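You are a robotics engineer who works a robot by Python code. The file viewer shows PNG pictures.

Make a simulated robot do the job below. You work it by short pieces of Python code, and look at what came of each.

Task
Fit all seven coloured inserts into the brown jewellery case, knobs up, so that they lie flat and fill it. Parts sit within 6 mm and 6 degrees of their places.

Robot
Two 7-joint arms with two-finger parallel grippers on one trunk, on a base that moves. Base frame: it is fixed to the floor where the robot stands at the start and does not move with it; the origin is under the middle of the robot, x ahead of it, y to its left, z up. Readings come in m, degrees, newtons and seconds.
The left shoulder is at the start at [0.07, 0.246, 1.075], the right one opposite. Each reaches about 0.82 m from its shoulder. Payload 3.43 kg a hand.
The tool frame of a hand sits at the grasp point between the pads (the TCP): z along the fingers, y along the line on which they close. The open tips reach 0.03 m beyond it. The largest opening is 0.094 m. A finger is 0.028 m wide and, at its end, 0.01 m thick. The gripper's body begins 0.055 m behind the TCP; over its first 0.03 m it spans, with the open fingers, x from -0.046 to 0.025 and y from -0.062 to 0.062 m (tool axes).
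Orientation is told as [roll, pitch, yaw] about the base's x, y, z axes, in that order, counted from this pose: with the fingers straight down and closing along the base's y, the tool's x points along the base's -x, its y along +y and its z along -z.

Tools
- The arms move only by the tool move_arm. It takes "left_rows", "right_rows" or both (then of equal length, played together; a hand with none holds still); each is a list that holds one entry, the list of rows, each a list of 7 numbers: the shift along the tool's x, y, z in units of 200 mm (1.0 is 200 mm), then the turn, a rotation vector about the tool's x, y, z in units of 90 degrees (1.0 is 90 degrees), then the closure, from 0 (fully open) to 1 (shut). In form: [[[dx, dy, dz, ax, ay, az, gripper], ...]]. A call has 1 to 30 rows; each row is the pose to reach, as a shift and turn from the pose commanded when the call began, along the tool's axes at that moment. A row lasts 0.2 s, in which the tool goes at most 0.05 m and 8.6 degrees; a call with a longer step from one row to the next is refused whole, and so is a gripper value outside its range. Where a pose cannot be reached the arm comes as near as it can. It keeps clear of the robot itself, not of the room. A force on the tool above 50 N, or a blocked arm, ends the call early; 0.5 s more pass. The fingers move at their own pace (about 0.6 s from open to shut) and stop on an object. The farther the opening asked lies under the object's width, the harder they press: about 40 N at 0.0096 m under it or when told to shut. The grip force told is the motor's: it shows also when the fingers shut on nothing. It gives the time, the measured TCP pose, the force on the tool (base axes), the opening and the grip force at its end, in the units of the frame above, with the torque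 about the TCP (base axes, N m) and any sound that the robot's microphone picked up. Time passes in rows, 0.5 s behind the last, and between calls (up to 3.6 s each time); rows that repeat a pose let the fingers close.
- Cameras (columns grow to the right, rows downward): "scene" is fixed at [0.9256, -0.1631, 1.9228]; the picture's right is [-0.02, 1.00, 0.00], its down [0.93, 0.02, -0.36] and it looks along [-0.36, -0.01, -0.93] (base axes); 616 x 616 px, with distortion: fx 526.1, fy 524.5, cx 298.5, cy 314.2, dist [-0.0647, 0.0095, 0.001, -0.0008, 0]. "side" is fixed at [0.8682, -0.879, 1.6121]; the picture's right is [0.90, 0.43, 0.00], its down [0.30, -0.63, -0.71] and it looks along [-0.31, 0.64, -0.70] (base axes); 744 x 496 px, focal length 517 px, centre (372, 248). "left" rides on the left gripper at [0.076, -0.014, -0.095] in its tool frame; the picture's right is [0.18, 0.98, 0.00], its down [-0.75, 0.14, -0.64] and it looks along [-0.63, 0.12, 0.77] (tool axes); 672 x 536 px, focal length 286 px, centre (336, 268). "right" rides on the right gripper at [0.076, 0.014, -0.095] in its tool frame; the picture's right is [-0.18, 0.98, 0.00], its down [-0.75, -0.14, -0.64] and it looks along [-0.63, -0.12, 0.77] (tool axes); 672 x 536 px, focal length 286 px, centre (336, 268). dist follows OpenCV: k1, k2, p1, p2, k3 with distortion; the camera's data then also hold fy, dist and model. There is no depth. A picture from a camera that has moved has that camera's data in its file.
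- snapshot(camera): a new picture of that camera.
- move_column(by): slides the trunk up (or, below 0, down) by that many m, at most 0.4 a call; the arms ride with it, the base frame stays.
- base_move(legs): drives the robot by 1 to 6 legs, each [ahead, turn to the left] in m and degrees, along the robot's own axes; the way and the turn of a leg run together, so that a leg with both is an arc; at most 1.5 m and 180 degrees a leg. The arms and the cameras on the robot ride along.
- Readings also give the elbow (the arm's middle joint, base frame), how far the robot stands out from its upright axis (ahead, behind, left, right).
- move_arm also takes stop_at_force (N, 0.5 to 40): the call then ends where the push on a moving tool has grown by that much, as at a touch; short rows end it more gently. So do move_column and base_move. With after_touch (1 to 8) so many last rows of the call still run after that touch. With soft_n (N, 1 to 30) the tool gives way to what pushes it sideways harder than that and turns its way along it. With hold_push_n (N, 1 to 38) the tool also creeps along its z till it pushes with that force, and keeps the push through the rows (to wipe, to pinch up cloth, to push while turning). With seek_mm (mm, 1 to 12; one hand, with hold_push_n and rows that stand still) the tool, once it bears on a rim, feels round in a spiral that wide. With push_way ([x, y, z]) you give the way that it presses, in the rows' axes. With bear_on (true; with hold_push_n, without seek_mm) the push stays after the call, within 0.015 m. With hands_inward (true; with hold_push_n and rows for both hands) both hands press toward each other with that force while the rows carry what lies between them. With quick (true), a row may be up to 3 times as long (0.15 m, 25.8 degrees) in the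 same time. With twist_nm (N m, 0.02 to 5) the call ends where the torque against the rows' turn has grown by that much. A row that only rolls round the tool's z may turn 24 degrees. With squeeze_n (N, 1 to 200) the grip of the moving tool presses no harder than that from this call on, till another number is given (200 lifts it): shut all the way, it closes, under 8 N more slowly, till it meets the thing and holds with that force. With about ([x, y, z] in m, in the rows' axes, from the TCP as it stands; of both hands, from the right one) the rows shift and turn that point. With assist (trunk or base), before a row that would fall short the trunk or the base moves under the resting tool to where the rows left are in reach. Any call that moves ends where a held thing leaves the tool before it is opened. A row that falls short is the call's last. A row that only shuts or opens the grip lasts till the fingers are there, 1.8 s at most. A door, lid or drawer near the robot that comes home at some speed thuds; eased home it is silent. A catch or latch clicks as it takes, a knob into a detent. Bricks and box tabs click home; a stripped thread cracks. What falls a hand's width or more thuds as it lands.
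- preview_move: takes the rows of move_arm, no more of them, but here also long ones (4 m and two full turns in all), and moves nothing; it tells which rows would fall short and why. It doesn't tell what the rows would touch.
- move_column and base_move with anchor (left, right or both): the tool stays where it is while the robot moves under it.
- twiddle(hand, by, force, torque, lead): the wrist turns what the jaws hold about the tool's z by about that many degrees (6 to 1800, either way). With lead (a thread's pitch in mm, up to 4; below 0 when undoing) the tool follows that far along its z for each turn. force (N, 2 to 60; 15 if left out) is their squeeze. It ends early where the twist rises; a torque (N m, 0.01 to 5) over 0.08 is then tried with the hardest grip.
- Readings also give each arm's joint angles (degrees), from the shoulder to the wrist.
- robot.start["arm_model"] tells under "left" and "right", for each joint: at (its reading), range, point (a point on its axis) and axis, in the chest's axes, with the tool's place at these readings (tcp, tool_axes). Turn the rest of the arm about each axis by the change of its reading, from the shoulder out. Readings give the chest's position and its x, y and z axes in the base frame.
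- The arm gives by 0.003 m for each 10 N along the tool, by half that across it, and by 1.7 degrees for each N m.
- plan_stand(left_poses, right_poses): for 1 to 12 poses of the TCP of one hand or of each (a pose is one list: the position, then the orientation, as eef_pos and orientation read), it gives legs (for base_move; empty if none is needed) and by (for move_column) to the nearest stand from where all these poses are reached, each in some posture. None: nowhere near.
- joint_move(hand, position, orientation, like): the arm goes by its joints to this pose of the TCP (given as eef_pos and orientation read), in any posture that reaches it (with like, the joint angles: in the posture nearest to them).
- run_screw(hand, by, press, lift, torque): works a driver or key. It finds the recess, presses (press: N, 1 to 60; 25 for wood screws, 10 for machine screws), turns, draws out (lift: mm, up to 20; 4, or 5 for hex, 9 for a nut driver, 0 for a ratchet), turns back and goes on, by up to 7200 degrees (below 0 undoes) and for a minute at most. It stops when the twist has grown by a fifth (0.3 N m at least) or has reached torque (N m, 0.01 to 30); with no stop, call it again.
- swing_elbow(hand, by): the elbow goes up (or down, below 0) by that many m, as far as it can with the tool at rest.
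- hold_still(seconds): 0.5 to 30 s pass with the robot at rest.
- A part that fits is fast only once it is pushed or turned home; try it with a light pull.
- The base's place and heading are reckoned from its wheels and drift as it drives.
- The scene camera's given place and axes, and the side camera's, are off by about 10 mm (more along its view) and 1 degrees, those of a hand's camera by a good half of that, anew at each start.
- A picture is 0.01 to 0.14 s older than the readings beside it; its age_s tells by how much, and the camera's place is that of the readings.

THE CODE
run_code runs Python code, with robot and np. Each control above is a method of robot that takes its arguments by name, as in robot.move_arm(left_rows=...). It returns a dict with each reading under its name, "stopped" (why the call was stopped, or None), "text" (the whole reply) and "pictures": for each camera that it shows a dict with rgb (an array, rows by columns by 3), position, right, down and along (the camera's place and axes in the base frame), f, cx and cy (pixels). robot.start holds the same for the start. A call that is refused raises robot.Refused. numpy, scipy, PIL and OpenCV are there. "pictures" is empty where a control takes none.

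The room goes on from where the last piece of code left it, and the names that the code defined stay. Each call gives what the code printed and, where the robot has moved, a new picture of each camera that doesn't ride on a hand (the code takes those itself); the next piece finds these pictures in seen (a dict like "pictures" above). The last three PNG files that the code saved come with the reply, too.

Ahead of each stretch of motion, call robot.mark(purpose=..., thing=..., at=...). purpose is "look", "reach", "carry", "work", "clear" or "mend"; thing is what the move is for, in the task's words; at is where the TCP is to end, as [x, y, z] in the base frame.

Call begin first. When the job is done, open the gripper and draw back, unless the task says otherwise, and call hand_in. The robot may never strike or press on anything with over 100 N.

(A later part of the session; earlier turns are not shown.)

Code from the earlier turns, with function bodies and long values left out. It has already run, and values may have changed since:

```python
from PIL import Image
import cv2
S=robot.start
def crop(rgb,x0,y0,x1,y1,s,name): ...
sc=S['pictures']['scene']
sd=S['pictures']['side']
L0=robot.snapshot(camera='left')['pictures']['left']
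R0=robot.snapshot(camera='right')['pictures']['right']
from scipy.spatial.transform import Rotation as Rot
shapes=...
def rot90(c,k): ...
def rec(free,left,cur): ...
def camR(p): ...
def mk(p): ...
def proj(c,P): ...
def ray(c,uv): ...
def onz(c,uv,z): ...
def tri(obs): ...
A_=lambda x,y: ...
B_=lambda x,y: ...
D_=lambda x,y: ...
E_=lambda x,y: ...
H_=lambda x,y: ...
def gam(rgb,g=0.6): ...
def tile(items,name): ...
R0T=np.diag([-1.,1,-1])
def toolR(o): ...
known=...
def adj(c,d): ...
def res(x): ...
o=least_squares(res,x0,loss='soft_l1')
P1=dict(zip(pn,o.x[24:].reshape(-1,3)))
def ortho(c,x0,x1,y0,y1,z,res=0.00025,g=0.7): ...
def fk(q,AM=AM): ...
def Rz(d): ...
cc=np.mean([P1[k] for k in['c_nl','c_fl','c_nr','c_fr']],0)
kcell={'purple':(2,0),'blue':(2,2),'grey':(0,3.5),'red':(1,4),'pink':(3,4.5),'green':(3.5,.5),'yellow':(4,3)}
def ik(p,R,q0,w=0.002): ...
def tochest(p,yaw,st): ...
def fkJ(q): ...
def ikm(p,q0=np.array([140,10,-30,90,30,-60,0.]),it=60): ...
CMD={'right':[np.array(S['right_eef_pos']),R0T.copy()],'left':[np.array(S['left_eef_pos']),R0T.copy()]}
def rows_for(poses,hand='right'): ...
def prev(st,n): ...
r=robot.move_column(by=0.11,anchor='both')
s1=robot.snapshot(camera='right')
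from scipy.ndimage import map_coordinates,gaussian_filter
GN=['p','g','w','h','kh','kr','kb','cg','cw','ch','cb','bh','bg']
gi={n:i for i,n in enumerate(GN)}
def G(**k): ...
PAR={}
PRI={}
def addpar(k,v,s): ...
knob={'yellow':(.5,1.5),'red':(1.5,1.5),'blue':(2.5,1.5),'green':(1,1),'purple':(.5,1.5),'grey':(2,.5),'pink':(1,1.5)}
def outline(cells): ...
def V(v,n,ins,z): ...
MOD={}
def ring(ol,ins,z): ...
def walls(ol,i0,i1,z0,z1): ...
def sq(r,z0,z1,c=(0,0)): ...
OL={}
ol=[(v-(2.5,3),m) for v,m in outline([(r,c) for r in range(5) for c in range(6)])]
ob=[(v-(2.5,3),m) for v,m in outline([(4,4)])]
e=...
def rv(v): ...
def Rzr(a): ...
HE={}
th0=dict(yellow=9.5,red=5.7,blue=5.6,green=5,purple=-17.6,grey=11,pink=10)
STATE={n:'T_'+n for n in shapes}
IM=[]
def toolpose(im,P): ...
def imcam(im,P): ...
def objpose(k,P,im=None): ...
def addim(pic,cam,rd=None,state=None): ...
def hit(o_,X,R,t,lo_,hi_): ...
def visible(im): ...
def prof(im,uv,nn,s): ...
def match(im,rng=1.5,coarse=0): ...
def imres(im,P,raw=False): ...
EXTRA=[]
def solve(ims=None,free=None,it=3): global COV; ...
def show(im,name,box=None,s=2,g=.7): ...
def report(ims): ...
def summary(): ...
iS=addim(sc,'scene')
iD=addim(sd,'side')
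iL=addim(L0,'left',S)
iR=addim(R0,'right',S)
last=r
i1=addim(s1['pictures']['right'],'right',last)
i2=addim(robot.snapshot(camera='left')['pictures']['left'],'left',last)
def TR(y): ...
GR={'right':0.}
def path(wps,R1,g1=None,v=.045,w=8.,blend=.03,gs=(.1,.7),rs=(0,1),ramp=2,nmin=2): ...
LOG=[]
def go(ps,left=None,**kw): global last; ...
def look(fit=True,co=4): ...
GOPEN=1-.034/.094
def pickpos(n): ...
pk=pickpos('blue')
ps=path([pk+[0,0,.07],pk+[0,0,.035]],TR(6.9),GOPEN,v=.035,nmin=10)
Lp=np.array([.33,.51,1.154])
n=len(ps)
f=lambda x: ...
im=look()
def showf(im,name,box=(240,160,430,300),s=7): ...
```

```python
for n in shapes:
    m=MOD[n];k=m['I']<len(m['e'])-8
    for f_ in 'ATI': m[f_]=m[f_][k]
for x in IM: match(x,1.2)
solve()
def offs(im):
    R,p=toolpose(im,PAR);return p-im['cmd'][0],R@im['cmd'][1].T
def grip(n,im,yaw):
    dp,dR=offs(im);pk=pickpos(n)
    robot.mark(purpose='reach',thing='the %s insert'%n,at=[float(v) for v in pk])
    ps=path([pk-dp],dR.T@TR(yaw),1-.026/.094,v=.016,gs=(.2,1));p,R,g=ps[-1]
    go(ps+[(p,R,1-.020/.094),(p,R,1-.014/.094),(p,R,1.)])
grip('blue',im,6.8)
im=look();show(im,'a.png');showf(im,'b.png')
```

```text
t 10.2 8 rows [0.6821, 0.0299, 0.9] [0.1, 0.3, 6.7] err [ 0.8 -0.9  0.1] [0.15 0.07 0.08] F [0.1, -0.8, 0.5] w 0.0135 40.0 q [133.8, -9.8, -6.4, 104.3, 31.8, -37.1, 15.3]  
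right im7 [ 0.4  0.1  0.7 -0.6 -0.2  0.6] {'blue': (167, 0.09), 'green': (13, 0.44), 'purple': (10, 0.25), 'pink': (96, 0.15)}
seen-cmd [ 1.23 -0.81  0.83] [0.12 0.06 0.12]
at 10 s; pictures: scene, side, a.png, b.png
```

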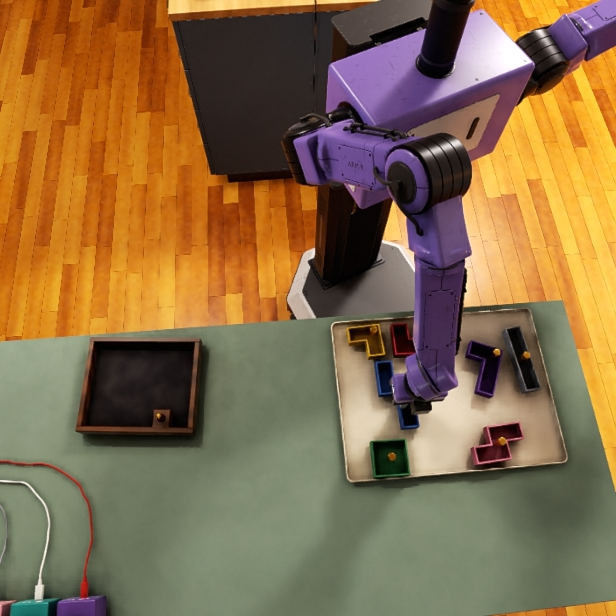

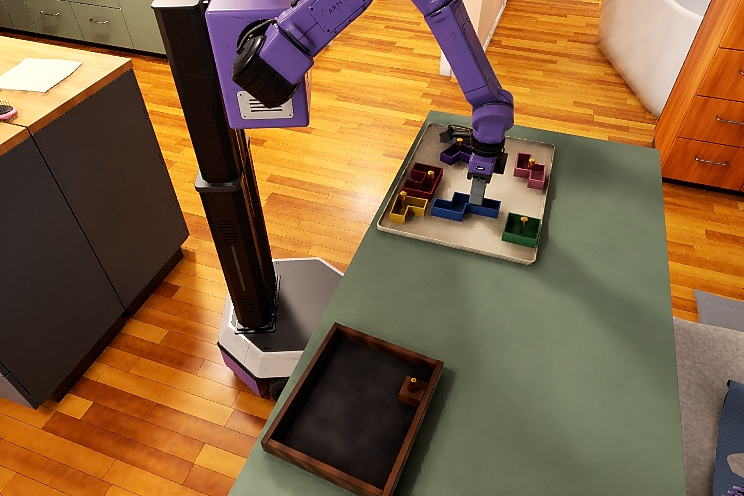

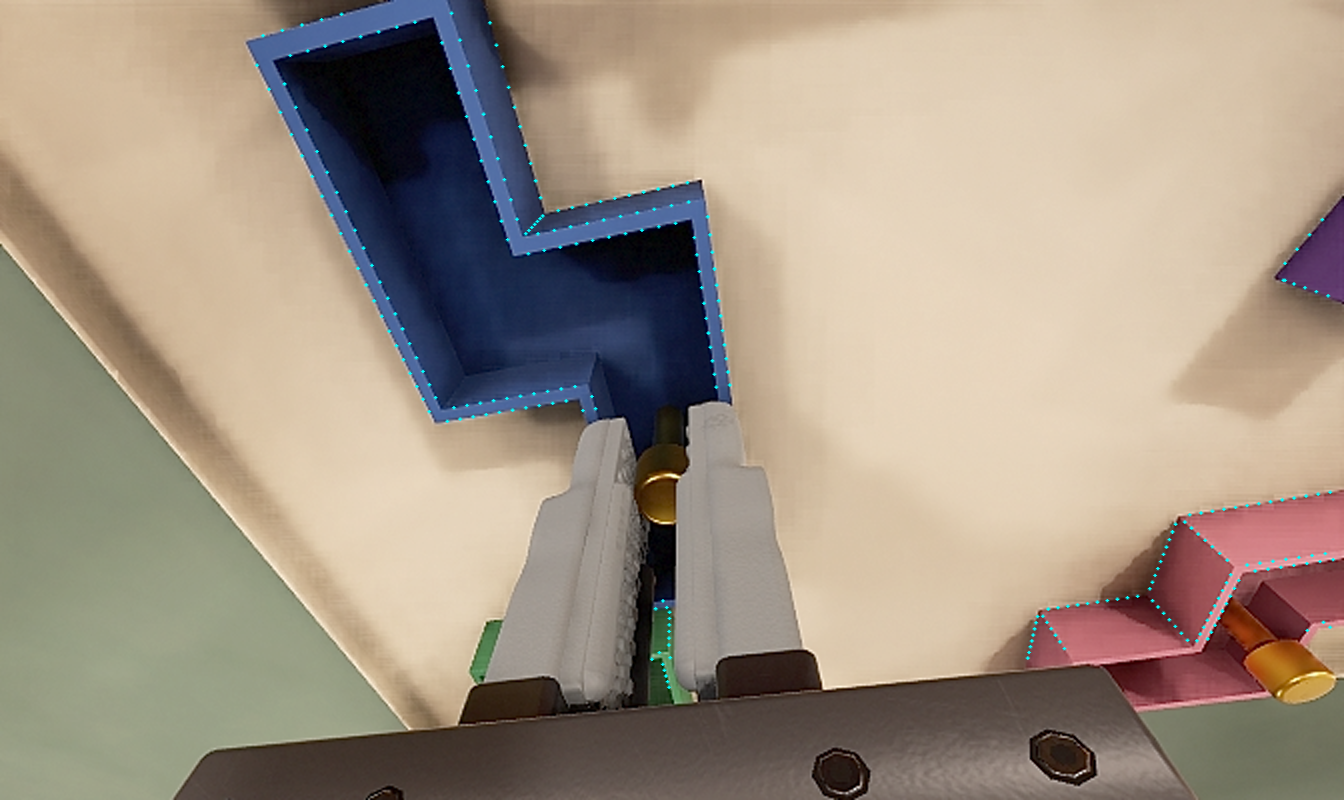

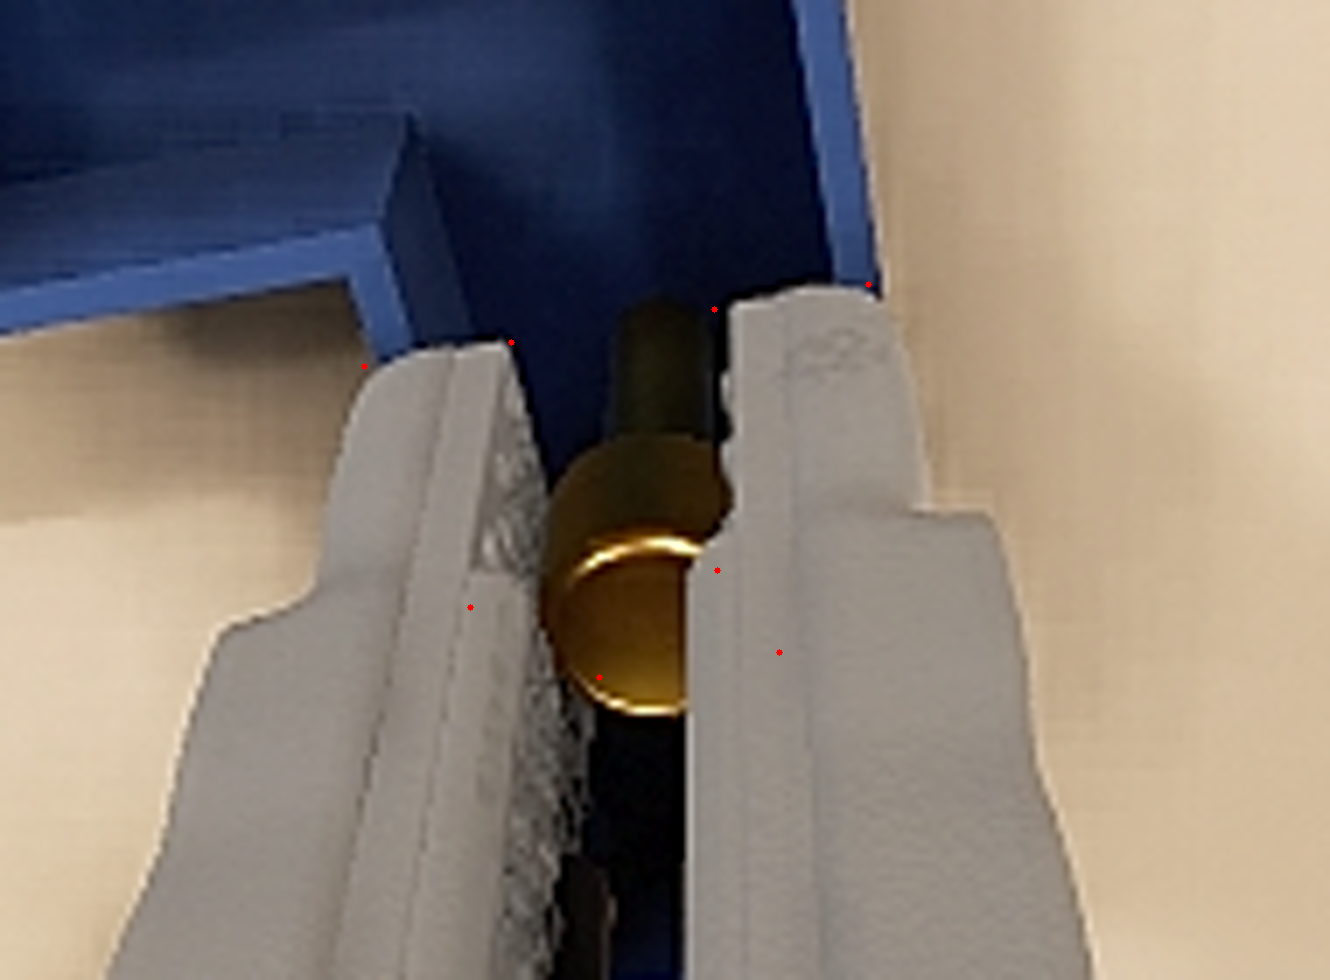

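```python
NH=[0]
def newH(n,v,s=(.002,.002,.002,.03,.03,.03)):
    NH[0]+=1;k='H%d_%s'%(NH[0],n);addpar(k,v,s);STATE[n]=k;return k
def relH(n,im):
    R,p=toolpose(im,PAR);R=R@R0T;Ro,t=objpose(STATE[n],PAR,im);M=R.T@Ro;yw=np.arctan2(M[1,0],M[0,0]);tl=Rot.from_matrix(M@Rzr(-yw)).as_rotvec()
    return np.r_[R.T@(t-p),yw,tl[:2]]
def took(n,im):
    k=newH(n,relH(n,im));im['state'][n]=k
    def f(P,k=k,im=im):
        R,t=objpose(k,P,im);return np.r_[(t[2]-P['ztray'][0])/.0003,R[:2,2]/.003]
    EXTRA.append((f,[k,im['key'],'ztray']))
    for c_,rg in((2,1.5),(0,1.5),(0,1.2)): match(im,rg,c_);solve([im],[k,im['key']])
    solve(it=2);report([im]);v=PAR[k];print(k,(v[:3]*1000).round(2),np.degrees(v[3:]).round(2))
took('blue',im)
KROT={'purple':180,'blue':0,'grey':-90,'red':180,'pink':-90,'green':-90,'yellow':-90}
OFF={n:np.zeros(2) for n in shapes}
def goal(n,dz=0):
    R,t=objpose(STATE['case'],PAR);r_,c_=kcell[n];p=PAR['geom'][0]
    return R@Rz(KROT[n]),t+R@np.array([(r_-2)*p+OFF[n][0],(c_-2.5)*p+OFF[n][1],dz])
def toolfor(n,dz):
    Rg,tg_=goal(n,dz);v=PAR[STATE[n]];R=Rg@(rv([v[4],v[5],0])@Rzr(v[3])).T
    return tg_-R@v[:3],R@R0T
def carry(n,im,via=None,dz=.031,rs=(.12,.85)):
    dp,dR=offs(im);p,R=toolfor(n,dz);p=p-dp;p0=CMD['right'][0]
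    robot.mark(purpose='carry',thing='the %s insert'%n,at=[float(v) for v in toolfor(n,0)[0]])
    zt=.975
    ps=path([np.r_[p0[:2],zt]]+([np.r_[via,zt]] if via else [])+[np.r_[p[:2],zt],p],dR.T@R,None,v=.045,blend=.035,rs=rs,ramp=3)
    go(ps)
    newH(n,PAR[STATE[n]],(.0007,.0007,.0005,.02,.02,.02))
carry('blue',im)
im=look(co=5);summary();show(im,'a.png',g=.55)
```

```text
right im7 [ 0.2 -0.1  0.7  0.  -0.6  0.5] {'blue': (166, 0.08), 'green': (13, 0.17), 'purple': (10, 0.49), 'pink': (96, 0.12)}
H1_blue [ 1.000e-02  2.000e-01 -5.778e+01] [ 0.17 -0.11 -0.42]
t 14.1 18 rows [0.6643, -0.5424, 0.9359] [0.0, 0.1, 1.3] err [-1.5 -1.4 -1. ] [ 0.05 -0.28 -0.16] F [-0.2, -0.2, -1.5] w 0.0135 39.7 q [151.4, 46.8, -67.1, 82.4, 29.6, -54.3, -42.7]  
right im8 [-0.   0.2 -0.6 -0.6  4.1  2.3] {'blue': (166, 0.07), 'case': (279, 0.16)}
seen-cmd [-1.54 -1.24 -1.55] [ 0.02 -0.04 -0.02]
{'p': 35.94, 'g': 0.59, 'w': 3.06, 'h': 23.73, 'kh': 47.0, 'kr': 7.0, 'kb': 30.0, 'cg': 1.95, 'cw': 8.69, 'ch': 24.03, 'cb': 13.45, 'bh': 22.42, 'bg': 0.97} [0.8428] [0.8481]
he [-2.9  2.2  6.7 10.3 12.2 -3.3] [0.3 0.4 0.4 0.8 0.8 1.3]
T_yellow [533.1, -38.7, 9.67]
T_red [560.3, 60.3, 5.4]
H2_blue [-0.01, 0.16, -57.76, 0.21, -0.08, -0.34]
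T_green [796.1, -6.6, 5.49]
T_purple [575.7, 219.6, -17.27]
T_grey [580.1, 281.9, 11.9]
T_pink [760.3, 212.2, 9.69]
C_case [665.9, -523.8, 1.7]
at 14 s; pictures: scene, side, a.png
```

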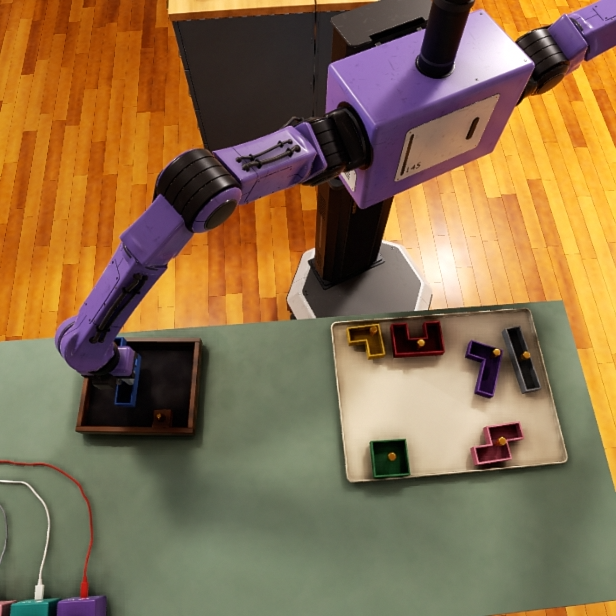

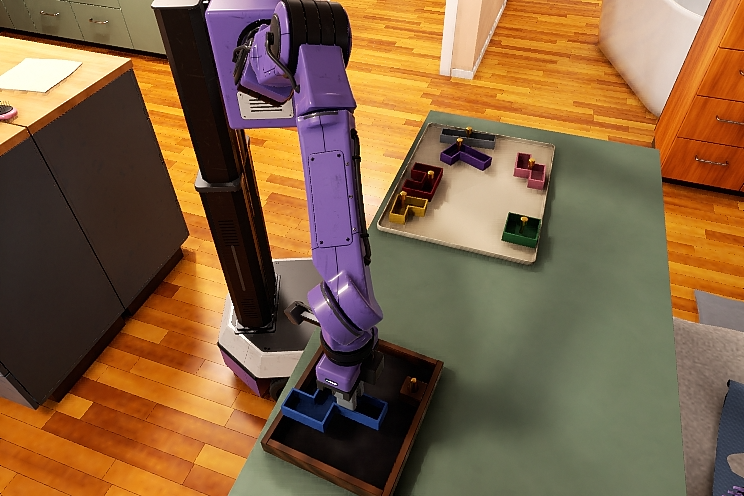

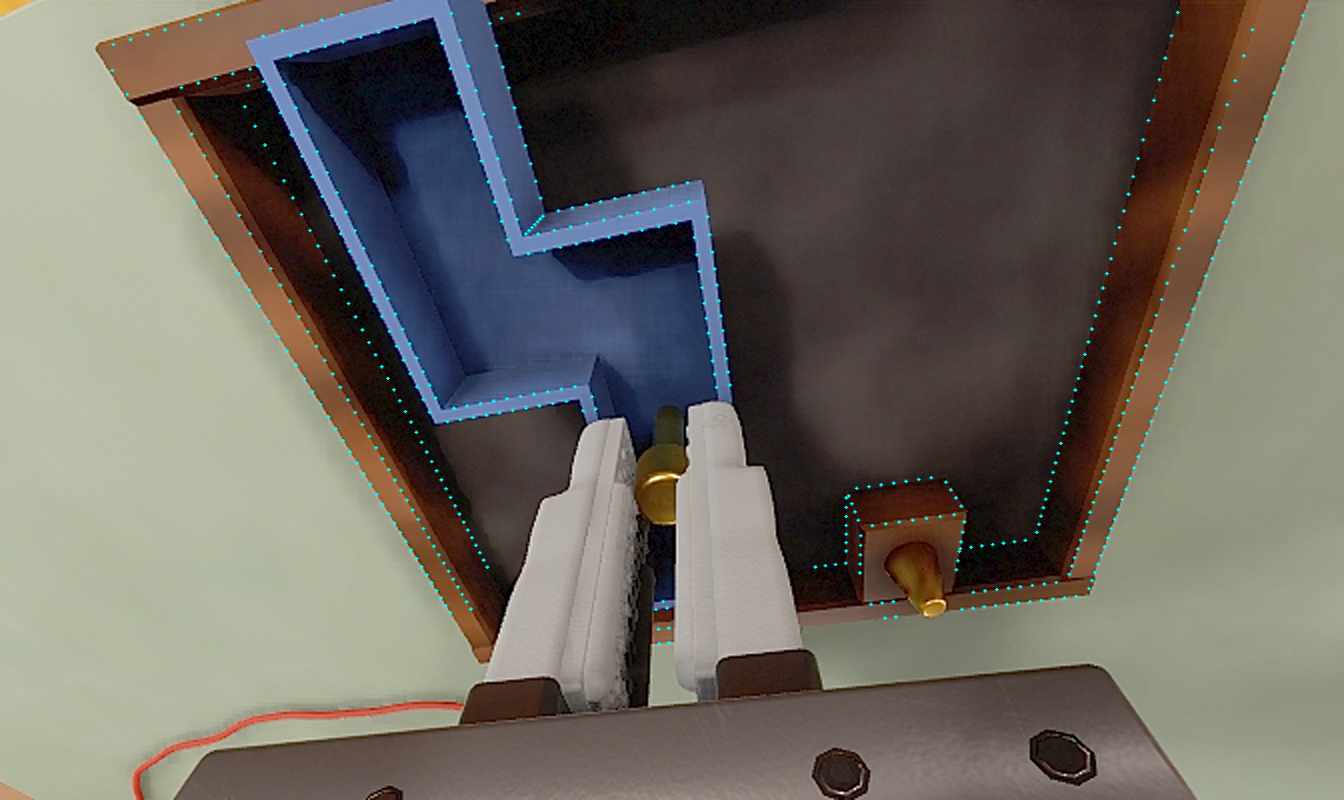

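```python
show(im,'a.png',(30,0,170,120),9,.5);show(im,'b.png',(400,200,580,320),8,.45);show(im,'c.png',(540,0,672,120),9,.5)
```

```text
at 14 s; pictures: a.png, b.png, c.png
```

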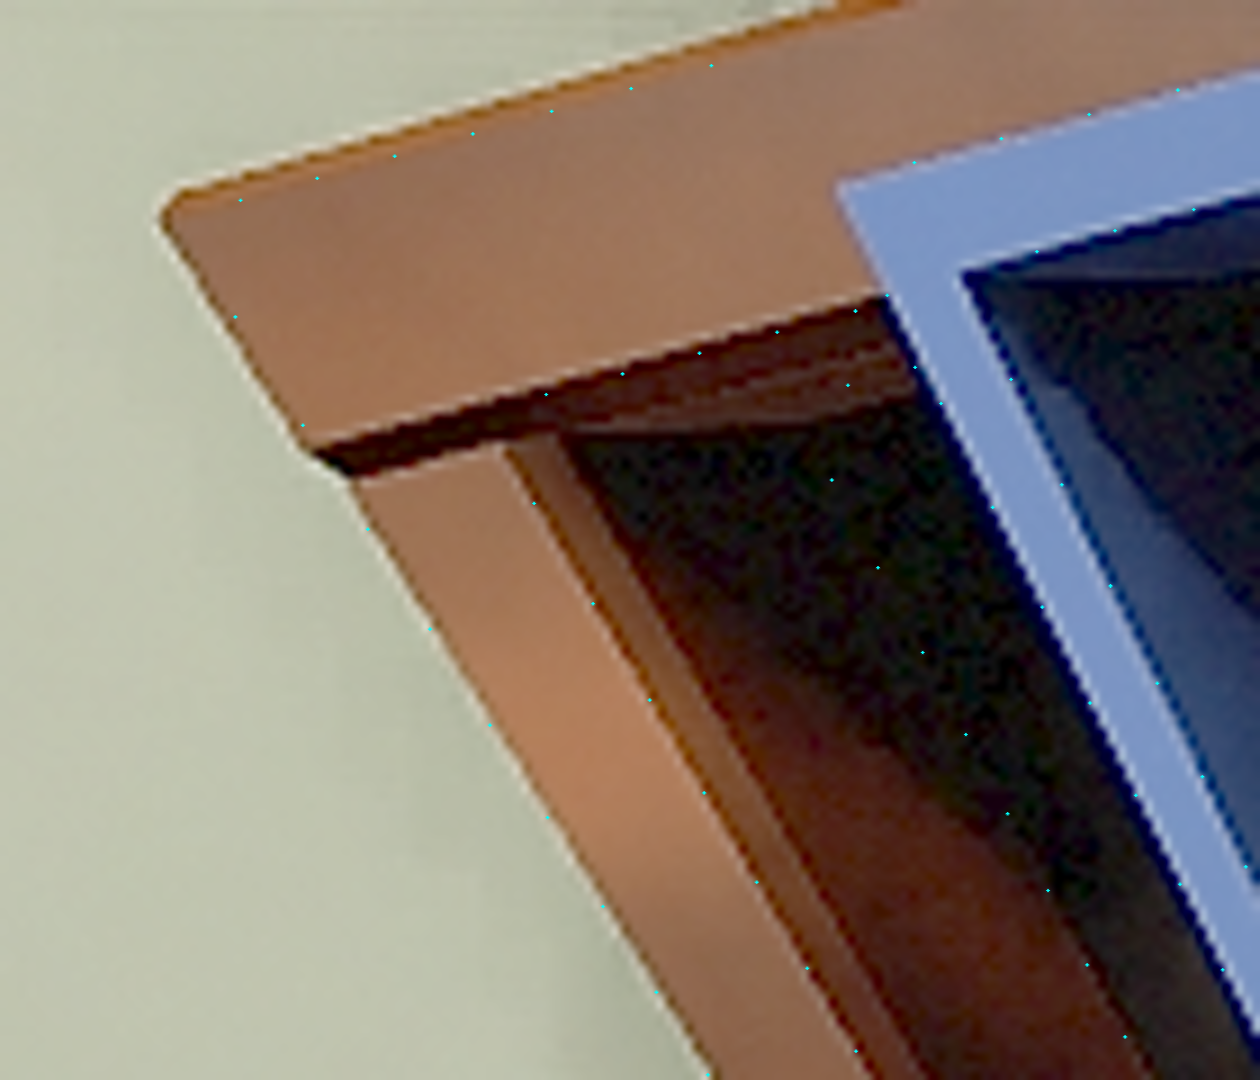

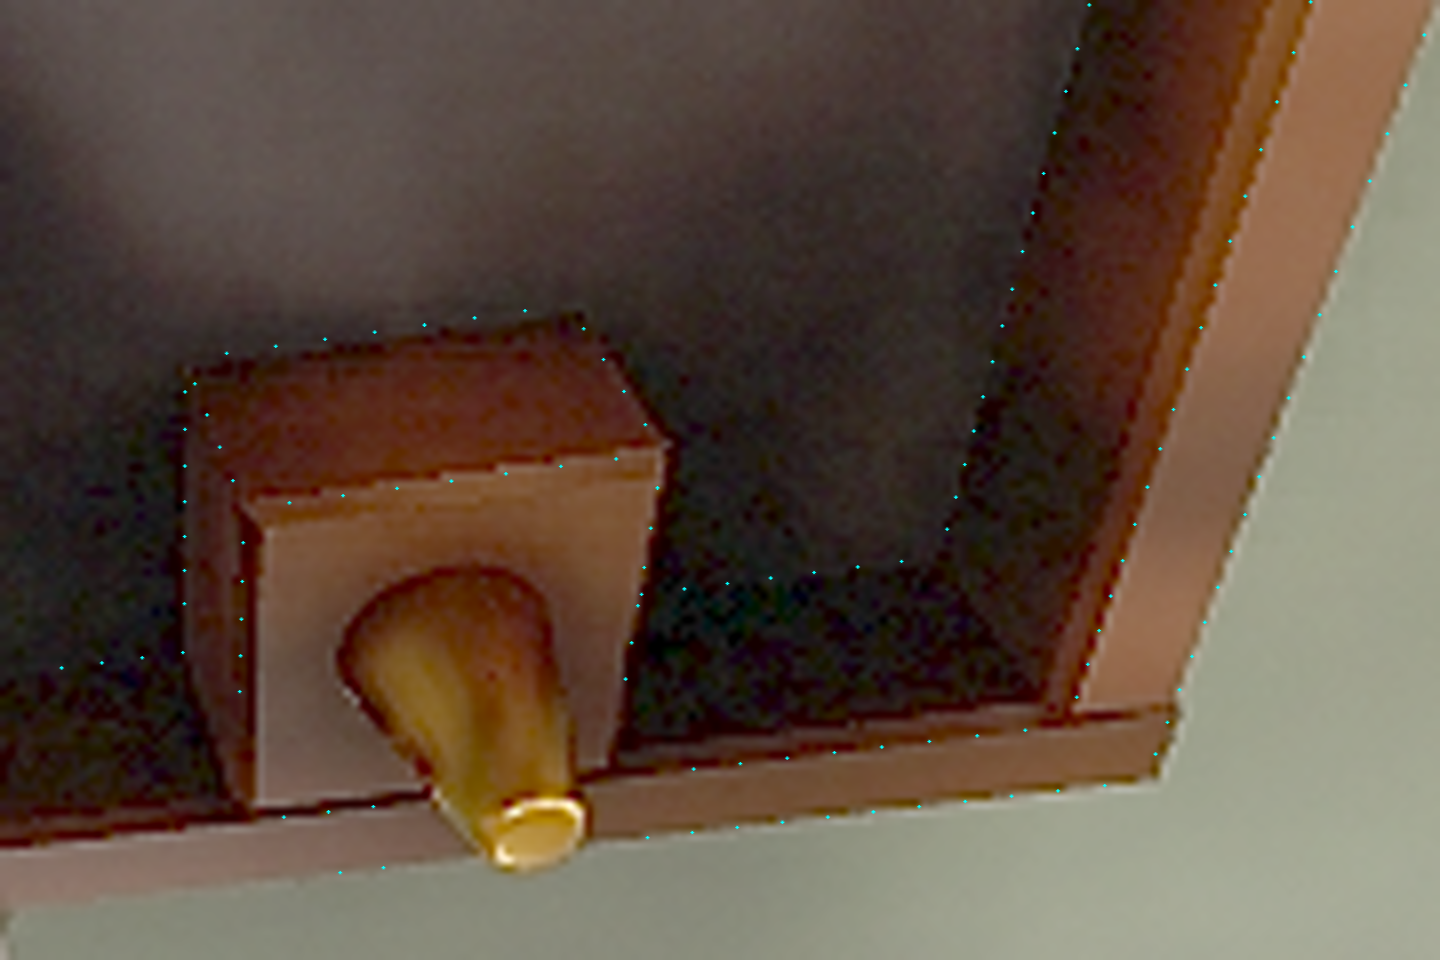

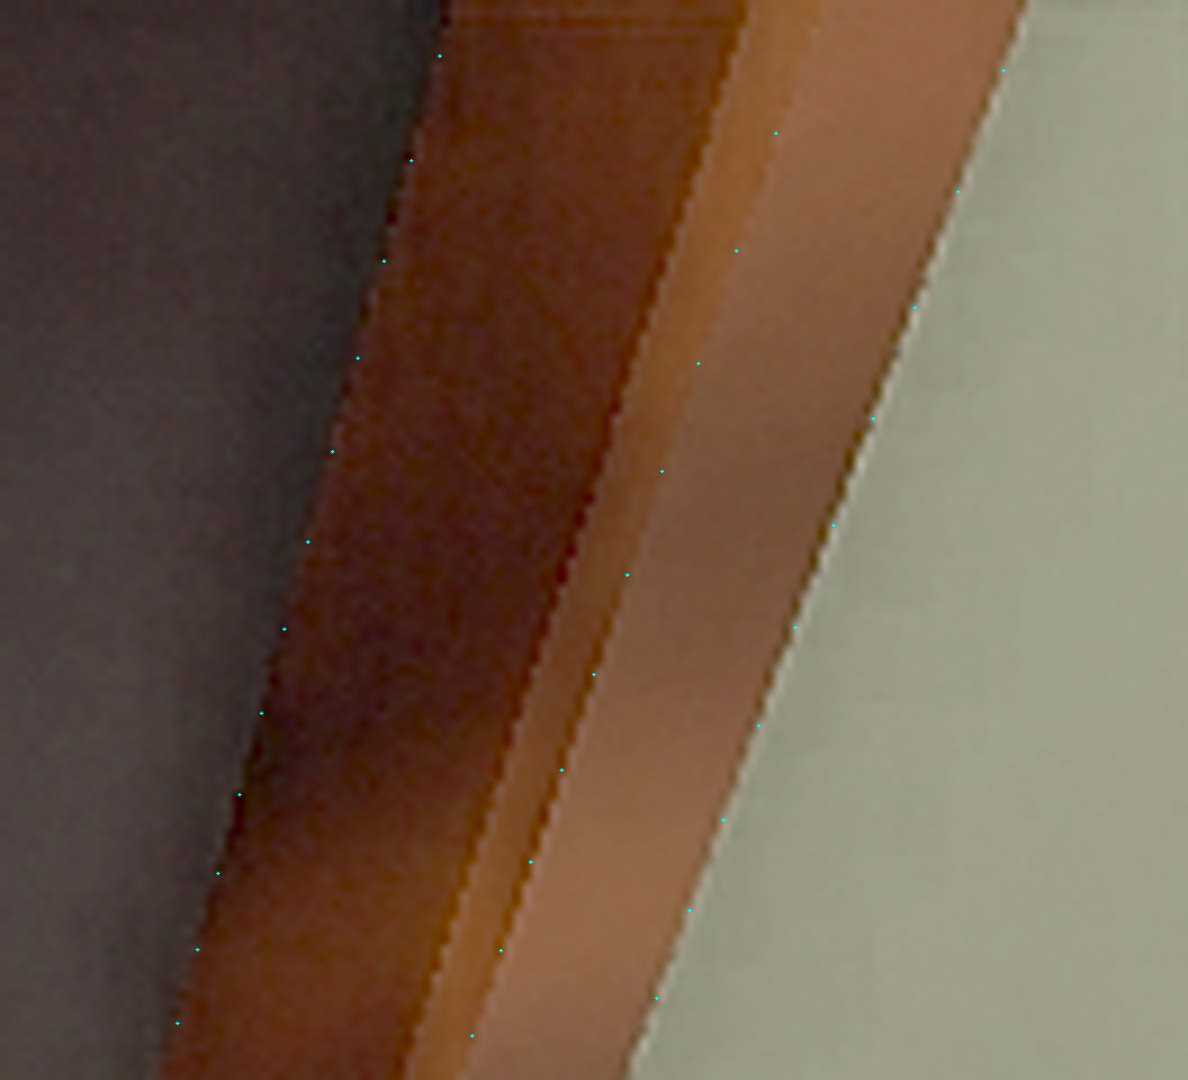

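```python
GN+=['cc','cz'];gi={n:i for i,n in enumerate(GN)}
pad=lambda a:np.concatenate([a,np.zeros(a.shape[:-1]+(2,))],-1)
for n in shapes:
    m=MOD[n];m['A']=pad(m['A']);m['b']=[pad(b) for b in m['b']];m['big']=[pad(b) for b in m['big']]
old=PAR['geom'].copy()
addpar('geom',[.036,.0006,.003,.024,.043,.0075,.029,.0006,.012,.024,.012,.024,.0006,.0018,.0018],[.001,.001,.001,.004,.004,.001,.004,.001,.001,.003,.004,.003,.001,.001,.001]);PAR['geom'][:4]=old[:4]
ol=[(v-(2.5,3),m) for v,m in outline([(r,c) for r in range(5) for c in range(6)])]
e=ring(ol,G(cg=-1,cc=-1),G(ch=1))+ring(ol,G(cg=-1),G(ch=1,cz=-1))+ring(ol,G(cg=-1,cw=-1,cc=1),G(ch=1))+ring(ol,G(cg=-1,cw=-1),G(ch=1,cz=-1))+ring(ol,G(cg=-1),G())
for ins,z in((G(bg=1,cc=1),G(bh=1)),(G(bg=1),G(bh=1,cz=-1)),(G(bg=1),G())): e+=[x for i,x in enumerate(ring(ob,ins,z)) if i!=1]
m=MOD['case']=dict(e=e,b=walls(ol,G(cg=-1),G(cg=-1,cw=-1),G(cb=-1),G(ch=1,cz=-1))+walls(ol,G(cg=-1,cc=-1),G(cg=-1,cw=-1,cc=1),G(cb=-1),G(ch=1))+[sq(G(p=.5,bg=-1),G(),G(bh=1,cz=-1),(2,1.5)),sq(G(p=.5,bg=-1,cc=-1),G(),G(bh=1),(2,1.5))],big=[sq(G(kr=1.1),G(),G(ch=1,p=.7),(2,1.5))])
A=[];T=[];I=[]
for j,(a,b) in enumerate(e):
    d=(b-a)@PAR['geom'];Ln=np.linalg.norm(d);k=max(1,int((Ln-.004)/.003))
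    for t in (.002+(np.arange(k)+.5)/k*(Ln-.004))/Ln: A.append(a+(b-a)*t);T.append(d/Ln);I.append(j)
m['A']=np.array(A);m['T']=np.array(T);m['I']=np.array(I)
iS['w']=iD['w']=.25;iL['w']=i2['w']=.35;iR['w']=.6
for rg in(2,1.5,1.2,1.2):
    for x in IM: match(x,rg if x is im else 1.2)
    solve()
report(IM);summary();print((COV['geom']*1000).round(2))
e=imres(im,PAR,True)['case'];ii=m['I'][im['obs']['case'][0]];print({int(j):(int((ii==j).sum()),round(float(np.median(e[ii==j])),2)) for j in np.unique(ii)})
show(im,'a.png',(30,0,170,120),7,.5);show(im,'b.png',(400,200,580,320),6,.45)
```

```text
scene None  {'yellow': (210, 0.29), 'red': (297, 0.25), 'blue': (296, 0.26), 'green': (168, 0.22), 'purple': (257, 0.29), 'grey': (236, 0.22), 'pink': (243, 0.28), 'case': (1245, 0.34)}
side None  {'yellow': (214, 0.24), 'red': (304, 0.28), 'blue': (322, 0.28), 'green': (179, 0.32), 'purple': (268, 0.3), 'grey': (243, 0.33), 'pink': (236, 0.22), 'case': (1149, 0.15)}
left im2 [ 0.1  0.3 -0.4 -0.  -0.   0.8] {'yellow': (215, 0.18), 'red': (279, 0.17), 'blue': (265, 0.24), 'green': (131, 0.22), 'purple': (254, 0.26), 'grey': (229, 0.16), 'pink': (255, 0.32)}
right im3 [-0.1  0.   0.1  1.2 -0.8 -1. ] {'yellow': (157, 0.08), 'blue': (207, 0.08), 'green': (8, 0.38), 'case': (674, 0.14)}
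right im4 [ 0.2 -1.  -0.4  0.8 -1.4 -0.5] {'yellow': (55, 0.11), 'red': (174, 0.07), 'blue': (248, 0.06), 'green': (221, 0.15), 'purple': (168, 0.18), 'grey': (15, 0.1), 'pink': (107, 0.07), 'case': (16, 0.24)}
left im5 [ 0.2 -0.1  0.4  0.1  0.1 -0.3] {'blue': (50, 0.15), 'purple': (207, 0.18), 'grey': (263, 0.24), 'pink': (269, 0.17)}
right im6 [-0.7  0.7 -0.3 -0.8 -0.5 -1. ] {'blue': (241, 0.07), 'green': (114, 0.18), 'purple': (50, 0.3), 'pink': (223, 0.08)}
right im7 [ 0.3 -0.2  0.7  0.6 -1.3  0.1] {'blue': (168, 0.07), 'green': (16, 0.14), 'purple': (10, 0.21), 'pink': (95, 0.13)}
right im8 [ 0.1  0.3 -0.2 -1.2  4.6  2.4] {'blue': (167, 0.06), 'case': (641, 0.07)}
{'p': 35.95, 'g': 0.59, 'w': 3.04, 'h': 23.72, 'kh': 43.0, 'kr': 7.5, 'kb': 29.0, 'cg': 0.47, 'cw': 11.52, 'ch': 21.98, 'cb': 12.0, 'bh': 22.0, 'bg': 0.53, 'cc': 1.49, 'cz': 1.99} [0.8428] [0.8507]
he [-2.9  2.2  6.5 10.8 12.4 -2.8] [0.3 0.4 0.4 0.8 0.8 1.3]
T_yellow [533.2, -38.7, 9.63]
T_red [560.4, 60.3, 5.39]
H2_blue [-0.08, 0.06, -57.68, 0.18, -0.08, -0.3]
T_green [796.2, -6.7, 5.52]
T_purple [575.9, 219.5, -17.29]
T_grey [580.3, 281.8, 11.9]
T_pink [760.4, 212.1, 9.68]
C_case [665.7, -523.9, 1.66]
[0.04 0.02 0.02 0.06 4.   1.   4.   0.11 0.04 0.12 4.   0.19 0.07 0.03
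 0.04]
{0: (54, -0.02), 1: (15, -0.07), 2: (51, -0.0), 3: (7, -0.04), 4: (52, 0.03), 5: (17, 0.13), 6: (50, 0.07), 7: (7, -0.05), 8: (56, 0.03), 9: (19, 0.0), 10: (53, 0.02), 11: (9, 0.26), 12: (57, -0.03), 14: (53, -0.09), 15: (3, 0.02), 16: (19, -0.06), 17: (2, -0.31), 18: (43, 0.02), 19: (7, -0.2), 20: (8, -0.0), 21: (7, -0.46), 22: (8, -0.05), 23: (5, 0.05), 24: (9, 0.38), 25: (10, -0.0), 26: (10, -0.03), 28: (10, -0.03)}
at 14 s; pictures: a.png, b.png
```

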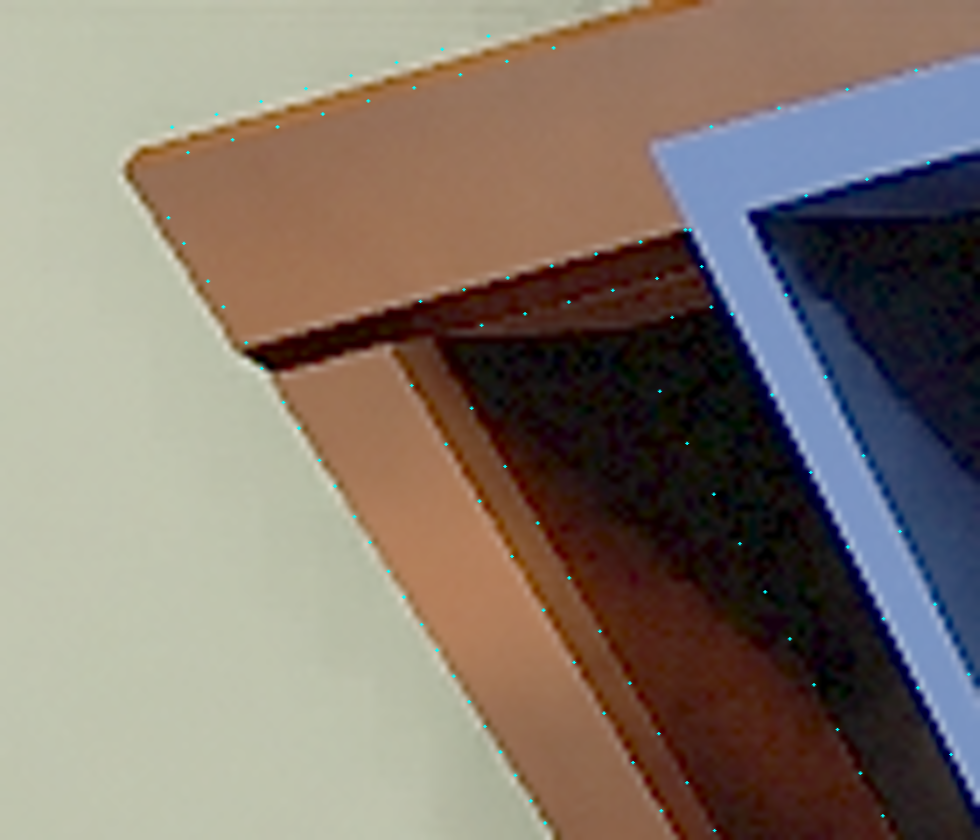

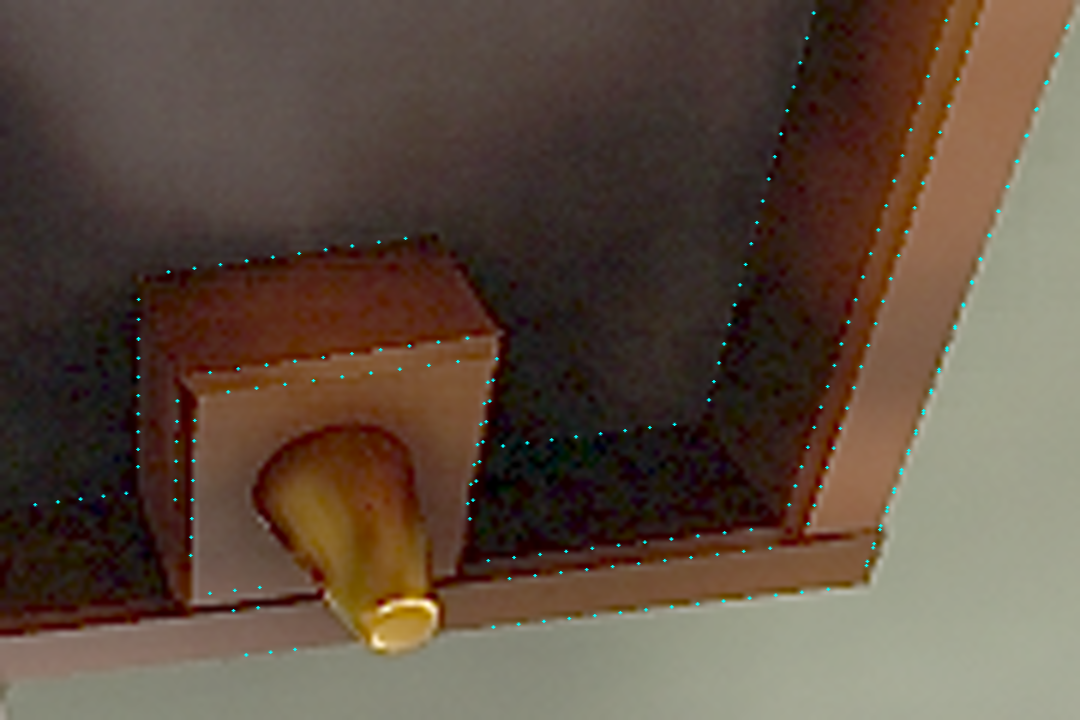

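```python
GN+=['co','xx'];gi={n:i for i,n in enumerate(GN)}
for n in MOD:
    m=MOD[n];m['A']=pad(m['A']);m['b']=[pad(b) for b in m['b']];m['big']=[pad(b) for b in m['big']]
old=PAR['geom'].copy();addpar('geom',np.r_[PRI['geom'][0],.001,0],np.r_[PRI['geom'][1],.001,.001]);PAR['geom'][:15]=old;PAR['geom'][gi['cw']]=.011
e=ring(ol,G(cg=-1,cc=-1),G(ch=1))+ring(ol,G(cg=-1),G(ch=1,cz=-1))+ring(ol,G(cg=-1,cw=-1,co=1),G(ch=1))+ring(ol,G(cg=-1,cw=-1),G(ch=1,co=-1))+ring(ol,G(cg=-1),G())
for ins,z in((G(bg=1,cc=1),G(bh=1)),(G(bg=1),G(bh=1,cz=-1)),(G(bg=1),G())): e+=[x for i,x in enumerate(ring(ob,ins,z)) if i!=1]
m=MOD['case'];m['e']=e;m['b']+=walls(ol,G(cg=-1,cc=-1),G(cg=-1,cw=-1,co=1),G(cb=-1),G(ch=1));A=[];T=[];I=[]
for j,(a,b) in enumerate(e):
    d=(b-a)@PAR['geom'];Ln=np.linalg.norm(d);k=max(1,int((Ln-.004)/.003))
    for t in (.002+(np.arange(k)+.5)/k*(Ln-.004))/Ln: A.append(a+(b-a)*t);T.append(d/Ln);I.append(j)
m['A']=np.array(A);m['T']=np.array(T);m['I']=np.array(I)
for rg in(1.5,1.2):
    for x in IM: match(x,rg if x is im else 1.2)
    solve()
report([im]);summary()
def fiterr(n,im):
    R,t=objpose(im['state'][n],PAR,im);Rg,tg_=goal(n);Rc=objpose(STATE['case'],PAR)[0]
    cs=np.array([V(*o_,G(g=1),G())@PAR['geom'] for o_ in OL[n]]);d=((cs@R.T+t)-(cs@Rg.T+tg_))@Rc*1000
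    print(n,'off',((t-tg_)@Rc*1000).round(2),'rot',np.degrees(Rot.from_matrix(R@Rg.T).as_rotvec()).round(2),'corners min/max',d.min(0).round(2),d.max(0).round(2));return np.abs(d[:,:2]).max()
fiterr('blue',im)
def aim(n,im,dz):
    dp,dR=offs(im);p,R=toolfor(n,dz);return p-dp,dR.T@R
p,R=aim('blue',im,.024)
go(path([p],R,None,v=.004,ramp=0))
im=look(co=3);fiterr('blue',im)
```

```text
right im8 [-0.1  0.2 -0.3 -0.9  4.7  1.9] {'blue': (166, 0.06), 'case': (666, 0.1)}
{'p': 35.95, 'g': 0.59, 'w': 3.04, 'h': 23.72, 'kh': 43.0, 'kr': 7.5, 'kb': 29.0, 'cg': 0.91, 'cw': 10.28, 'ch': 22.52, 'cb': 12.0, 'bh': 22.88, 'bg': 0.72, 'cc': 1.13, 'cz': 2.52, 'co': 0.65, 'xx': 0.0} [0.8427] [0.8499]
he [-3.   2.2  6.6 10.5 12.6 -2.8] [0.3 0.4 0.4 0.8 0.8 1.3]
T_yellow [533.3, -38.6, 9.64]
T_red [560.5, 60.4, 5.39]
H2_blue [0.06, 0.09, -57.77, 0.18, -0.06, -0.29]
T_green [796.3, -6.7, 5.52]
T_purple [576.0, 219.6, -17.29]
T_grey [580.4, 281.9, 11.9]
T_pink [760.5, 212.2, 9.68]
C_case [665.7, -523.9, 1.6]
blue off [-2.33 -0.25 27.98] rot [-0.1   0.07 -0.01] corners min/max [-2.34 -0.26 27.88] [-2.33 -0.23 28.19]
t 14.9 2 rows [0.6671, -0.5422, 0.9328] [0.0, 0.3, 1.2] err [-1.  -1.4 -0.1] [-0.06 -0.01 -0.27] F [-0.5, 0.6, -1.4] w 0.0135 39.4 q [150.7, 47.2, -66.4, 81.8, 29.5, -54.1, -42.3]  
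right im9 [ 0.   0.1 -0.3  0.2 -2.3 -1. ] {'blue': (168, 0.06), 'case': (641, 0.09)}
seen-cmd [-0.92 -1.28 -0.43] [-0.05 -0.14 -0.32]
blue off [ 0.8 -0.1 24.7] rot [-0.04 -0.16 -0.3 ] corners min/max [ 0.52 -0.38 24.47] [ 0.89  0.37 24.86]
at 15 s; pictures: scene, side
```

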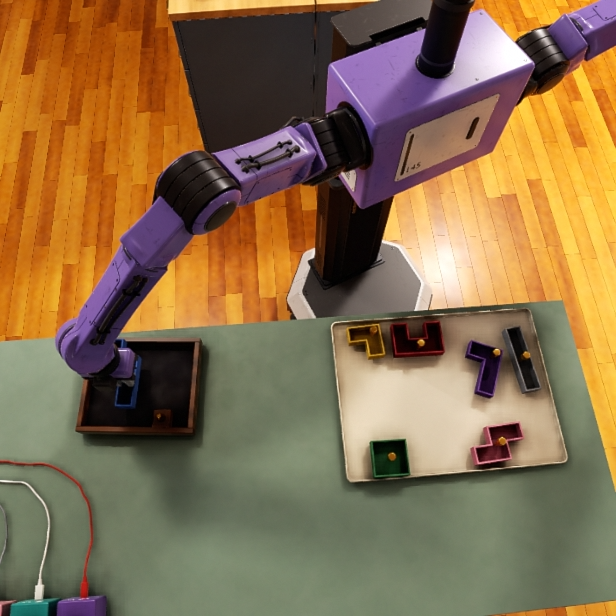

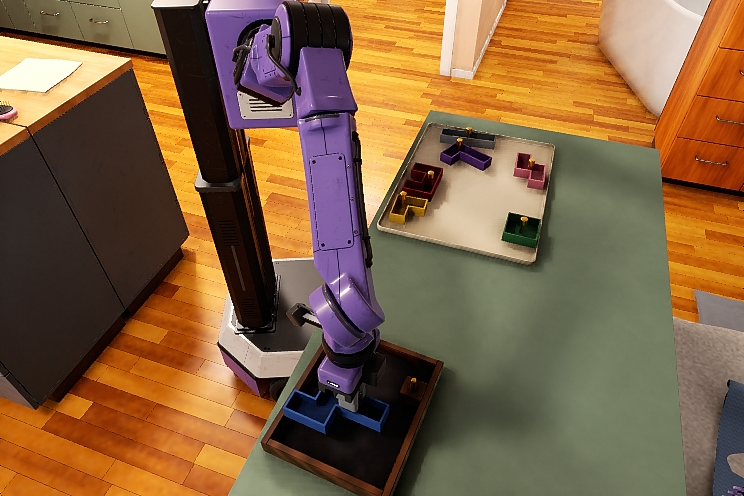

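```python
p,R=aim('blue',im,.003)
go(path([p],R,None,v=.005,ramp=0),stop_at_force=5)
im=look(co=3);fiterr('blue',im);summary();show(im,'a.png',g=.55)
```

```text
t 16.4 5 rows [0.6666, -0.5413, 0.9124] [0.1, 0.1, 1.7] err [-0.8 -0.5  1.2] [ 0.   -0.37 -0.07] F [-0.6, -1.0, -1.1] w 0.0135 40.4 q [148.9, 50.0, -64.3, 80.6, 28.5, -51.9, -43.2]  
right im10 [-0.6 -0.8 -1.  -0.8  0.4 -1. ] {'blue': (166, 0.05), 'case': (566, 0.07)}
seen-cmd [-1.45 -1.32  0.19] [-0.04 -0.34 -0.13]
blue off [-0.56 -0.32  3.19] rot [-0.01 -0.2   0.17] corners min/max [-0.62 -0.59  2.89] [-0.4  -0.16  3.39]
{'p': 35.93, 'g': 0.58, 'w': 3.04, 'h': 23.72, 'kh': 43.0, 'kr': 7.5, 'kb': 29.0, 'cg': 0.84, 'cw': 10.31, 'ch': 22.36, 'cb': 12.0, 'bh': 22.65, 'bg': 0.68, 'cc': 1.25, 'cz': 2.36, 'co': 0.57, 'xx': 0.0} [0.8429] [0.8504]
he [-3.   2.2  6.7 10.8 12.  -2.9] [0.3 0.3 0.4 0.7 0.6 1.1]
T_yellow [533.4, -38.6, 9.67]
T_red [560.5, 60.3, 5.41]
H2_blue [0.05, 0.1, -57.78, 0.18, -0.08, -0.32]
T_green [796.3, -6.6, 5.54]
T_purple [575.9, 219.5, -17.27]
T_grey [580.3, 281.8, 11.92]
T_pink [760.4, 212.2, 9.71]
C_case [665.9, -523.6, 1.65]
at 16 s; pictures: scene, side, a.png
```

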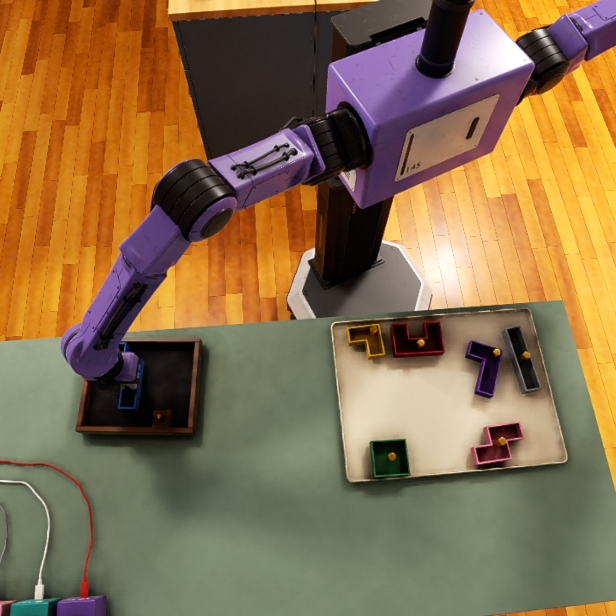

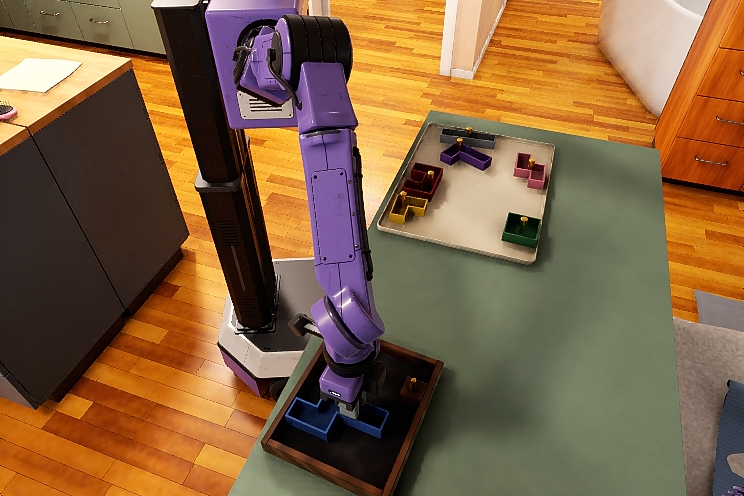

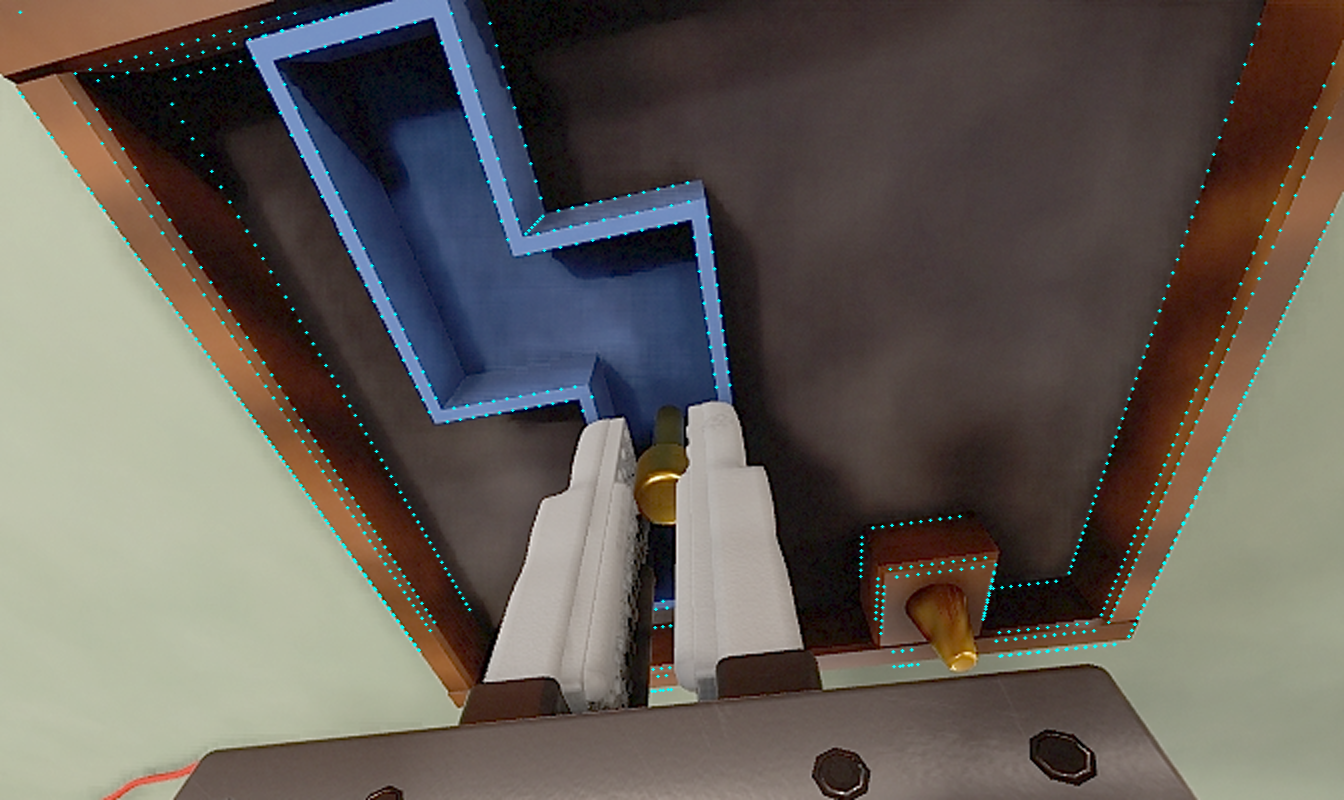

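```python
def aimg(n,im,dz,gain=.7):
    p,R=aim(n,im,dz);p0,R0=CMD['right'];p[:2]=p0[:2]+gain*(p-p0)[:2]
    return p,rv(gain*Rot.from_matrix(R@R0.T).as_rotvec())@R0
p,R=aimg('blue',im,-.0008)
go(path([p],R,None,v=.0015,ramp=0),stop_at_force=3)
newH('blue',PAR[STATE['blue']],(.0005,.0005,.0005,.01,.01,.01))
im=look(co=3);fiterr('blue',im)
```

```text
t 17.2 3 rows [0.6688, -0.5402, 0.9085] [0.1, 0.5, 1.7] err [0.9 0.3 1.3] [-0.02 -0.11  0.05] F [-0.4, -0.1, 1.2] w 0.0135 39.6 q [148.1, 50.3, -63.5, 79.9, 28.3, -52.3, -42.5]  
right im11 [ 0.9 -0.3  0.6 -0.   0.9 -0.6] {'blue': (166, 0.05), 'case': (610, 0.06)}
seen-cmd [ 1.8  -0.01  1.88] [-0.02 -0.06  0.02]
blue off [3.09 1.04 0.9 ] rot [-0.    0.22  0.19] corners min/max [3.03 0.75 0.7 ] [3.27 1.21 1.24]
at 17 s; pictures: scene, side
```

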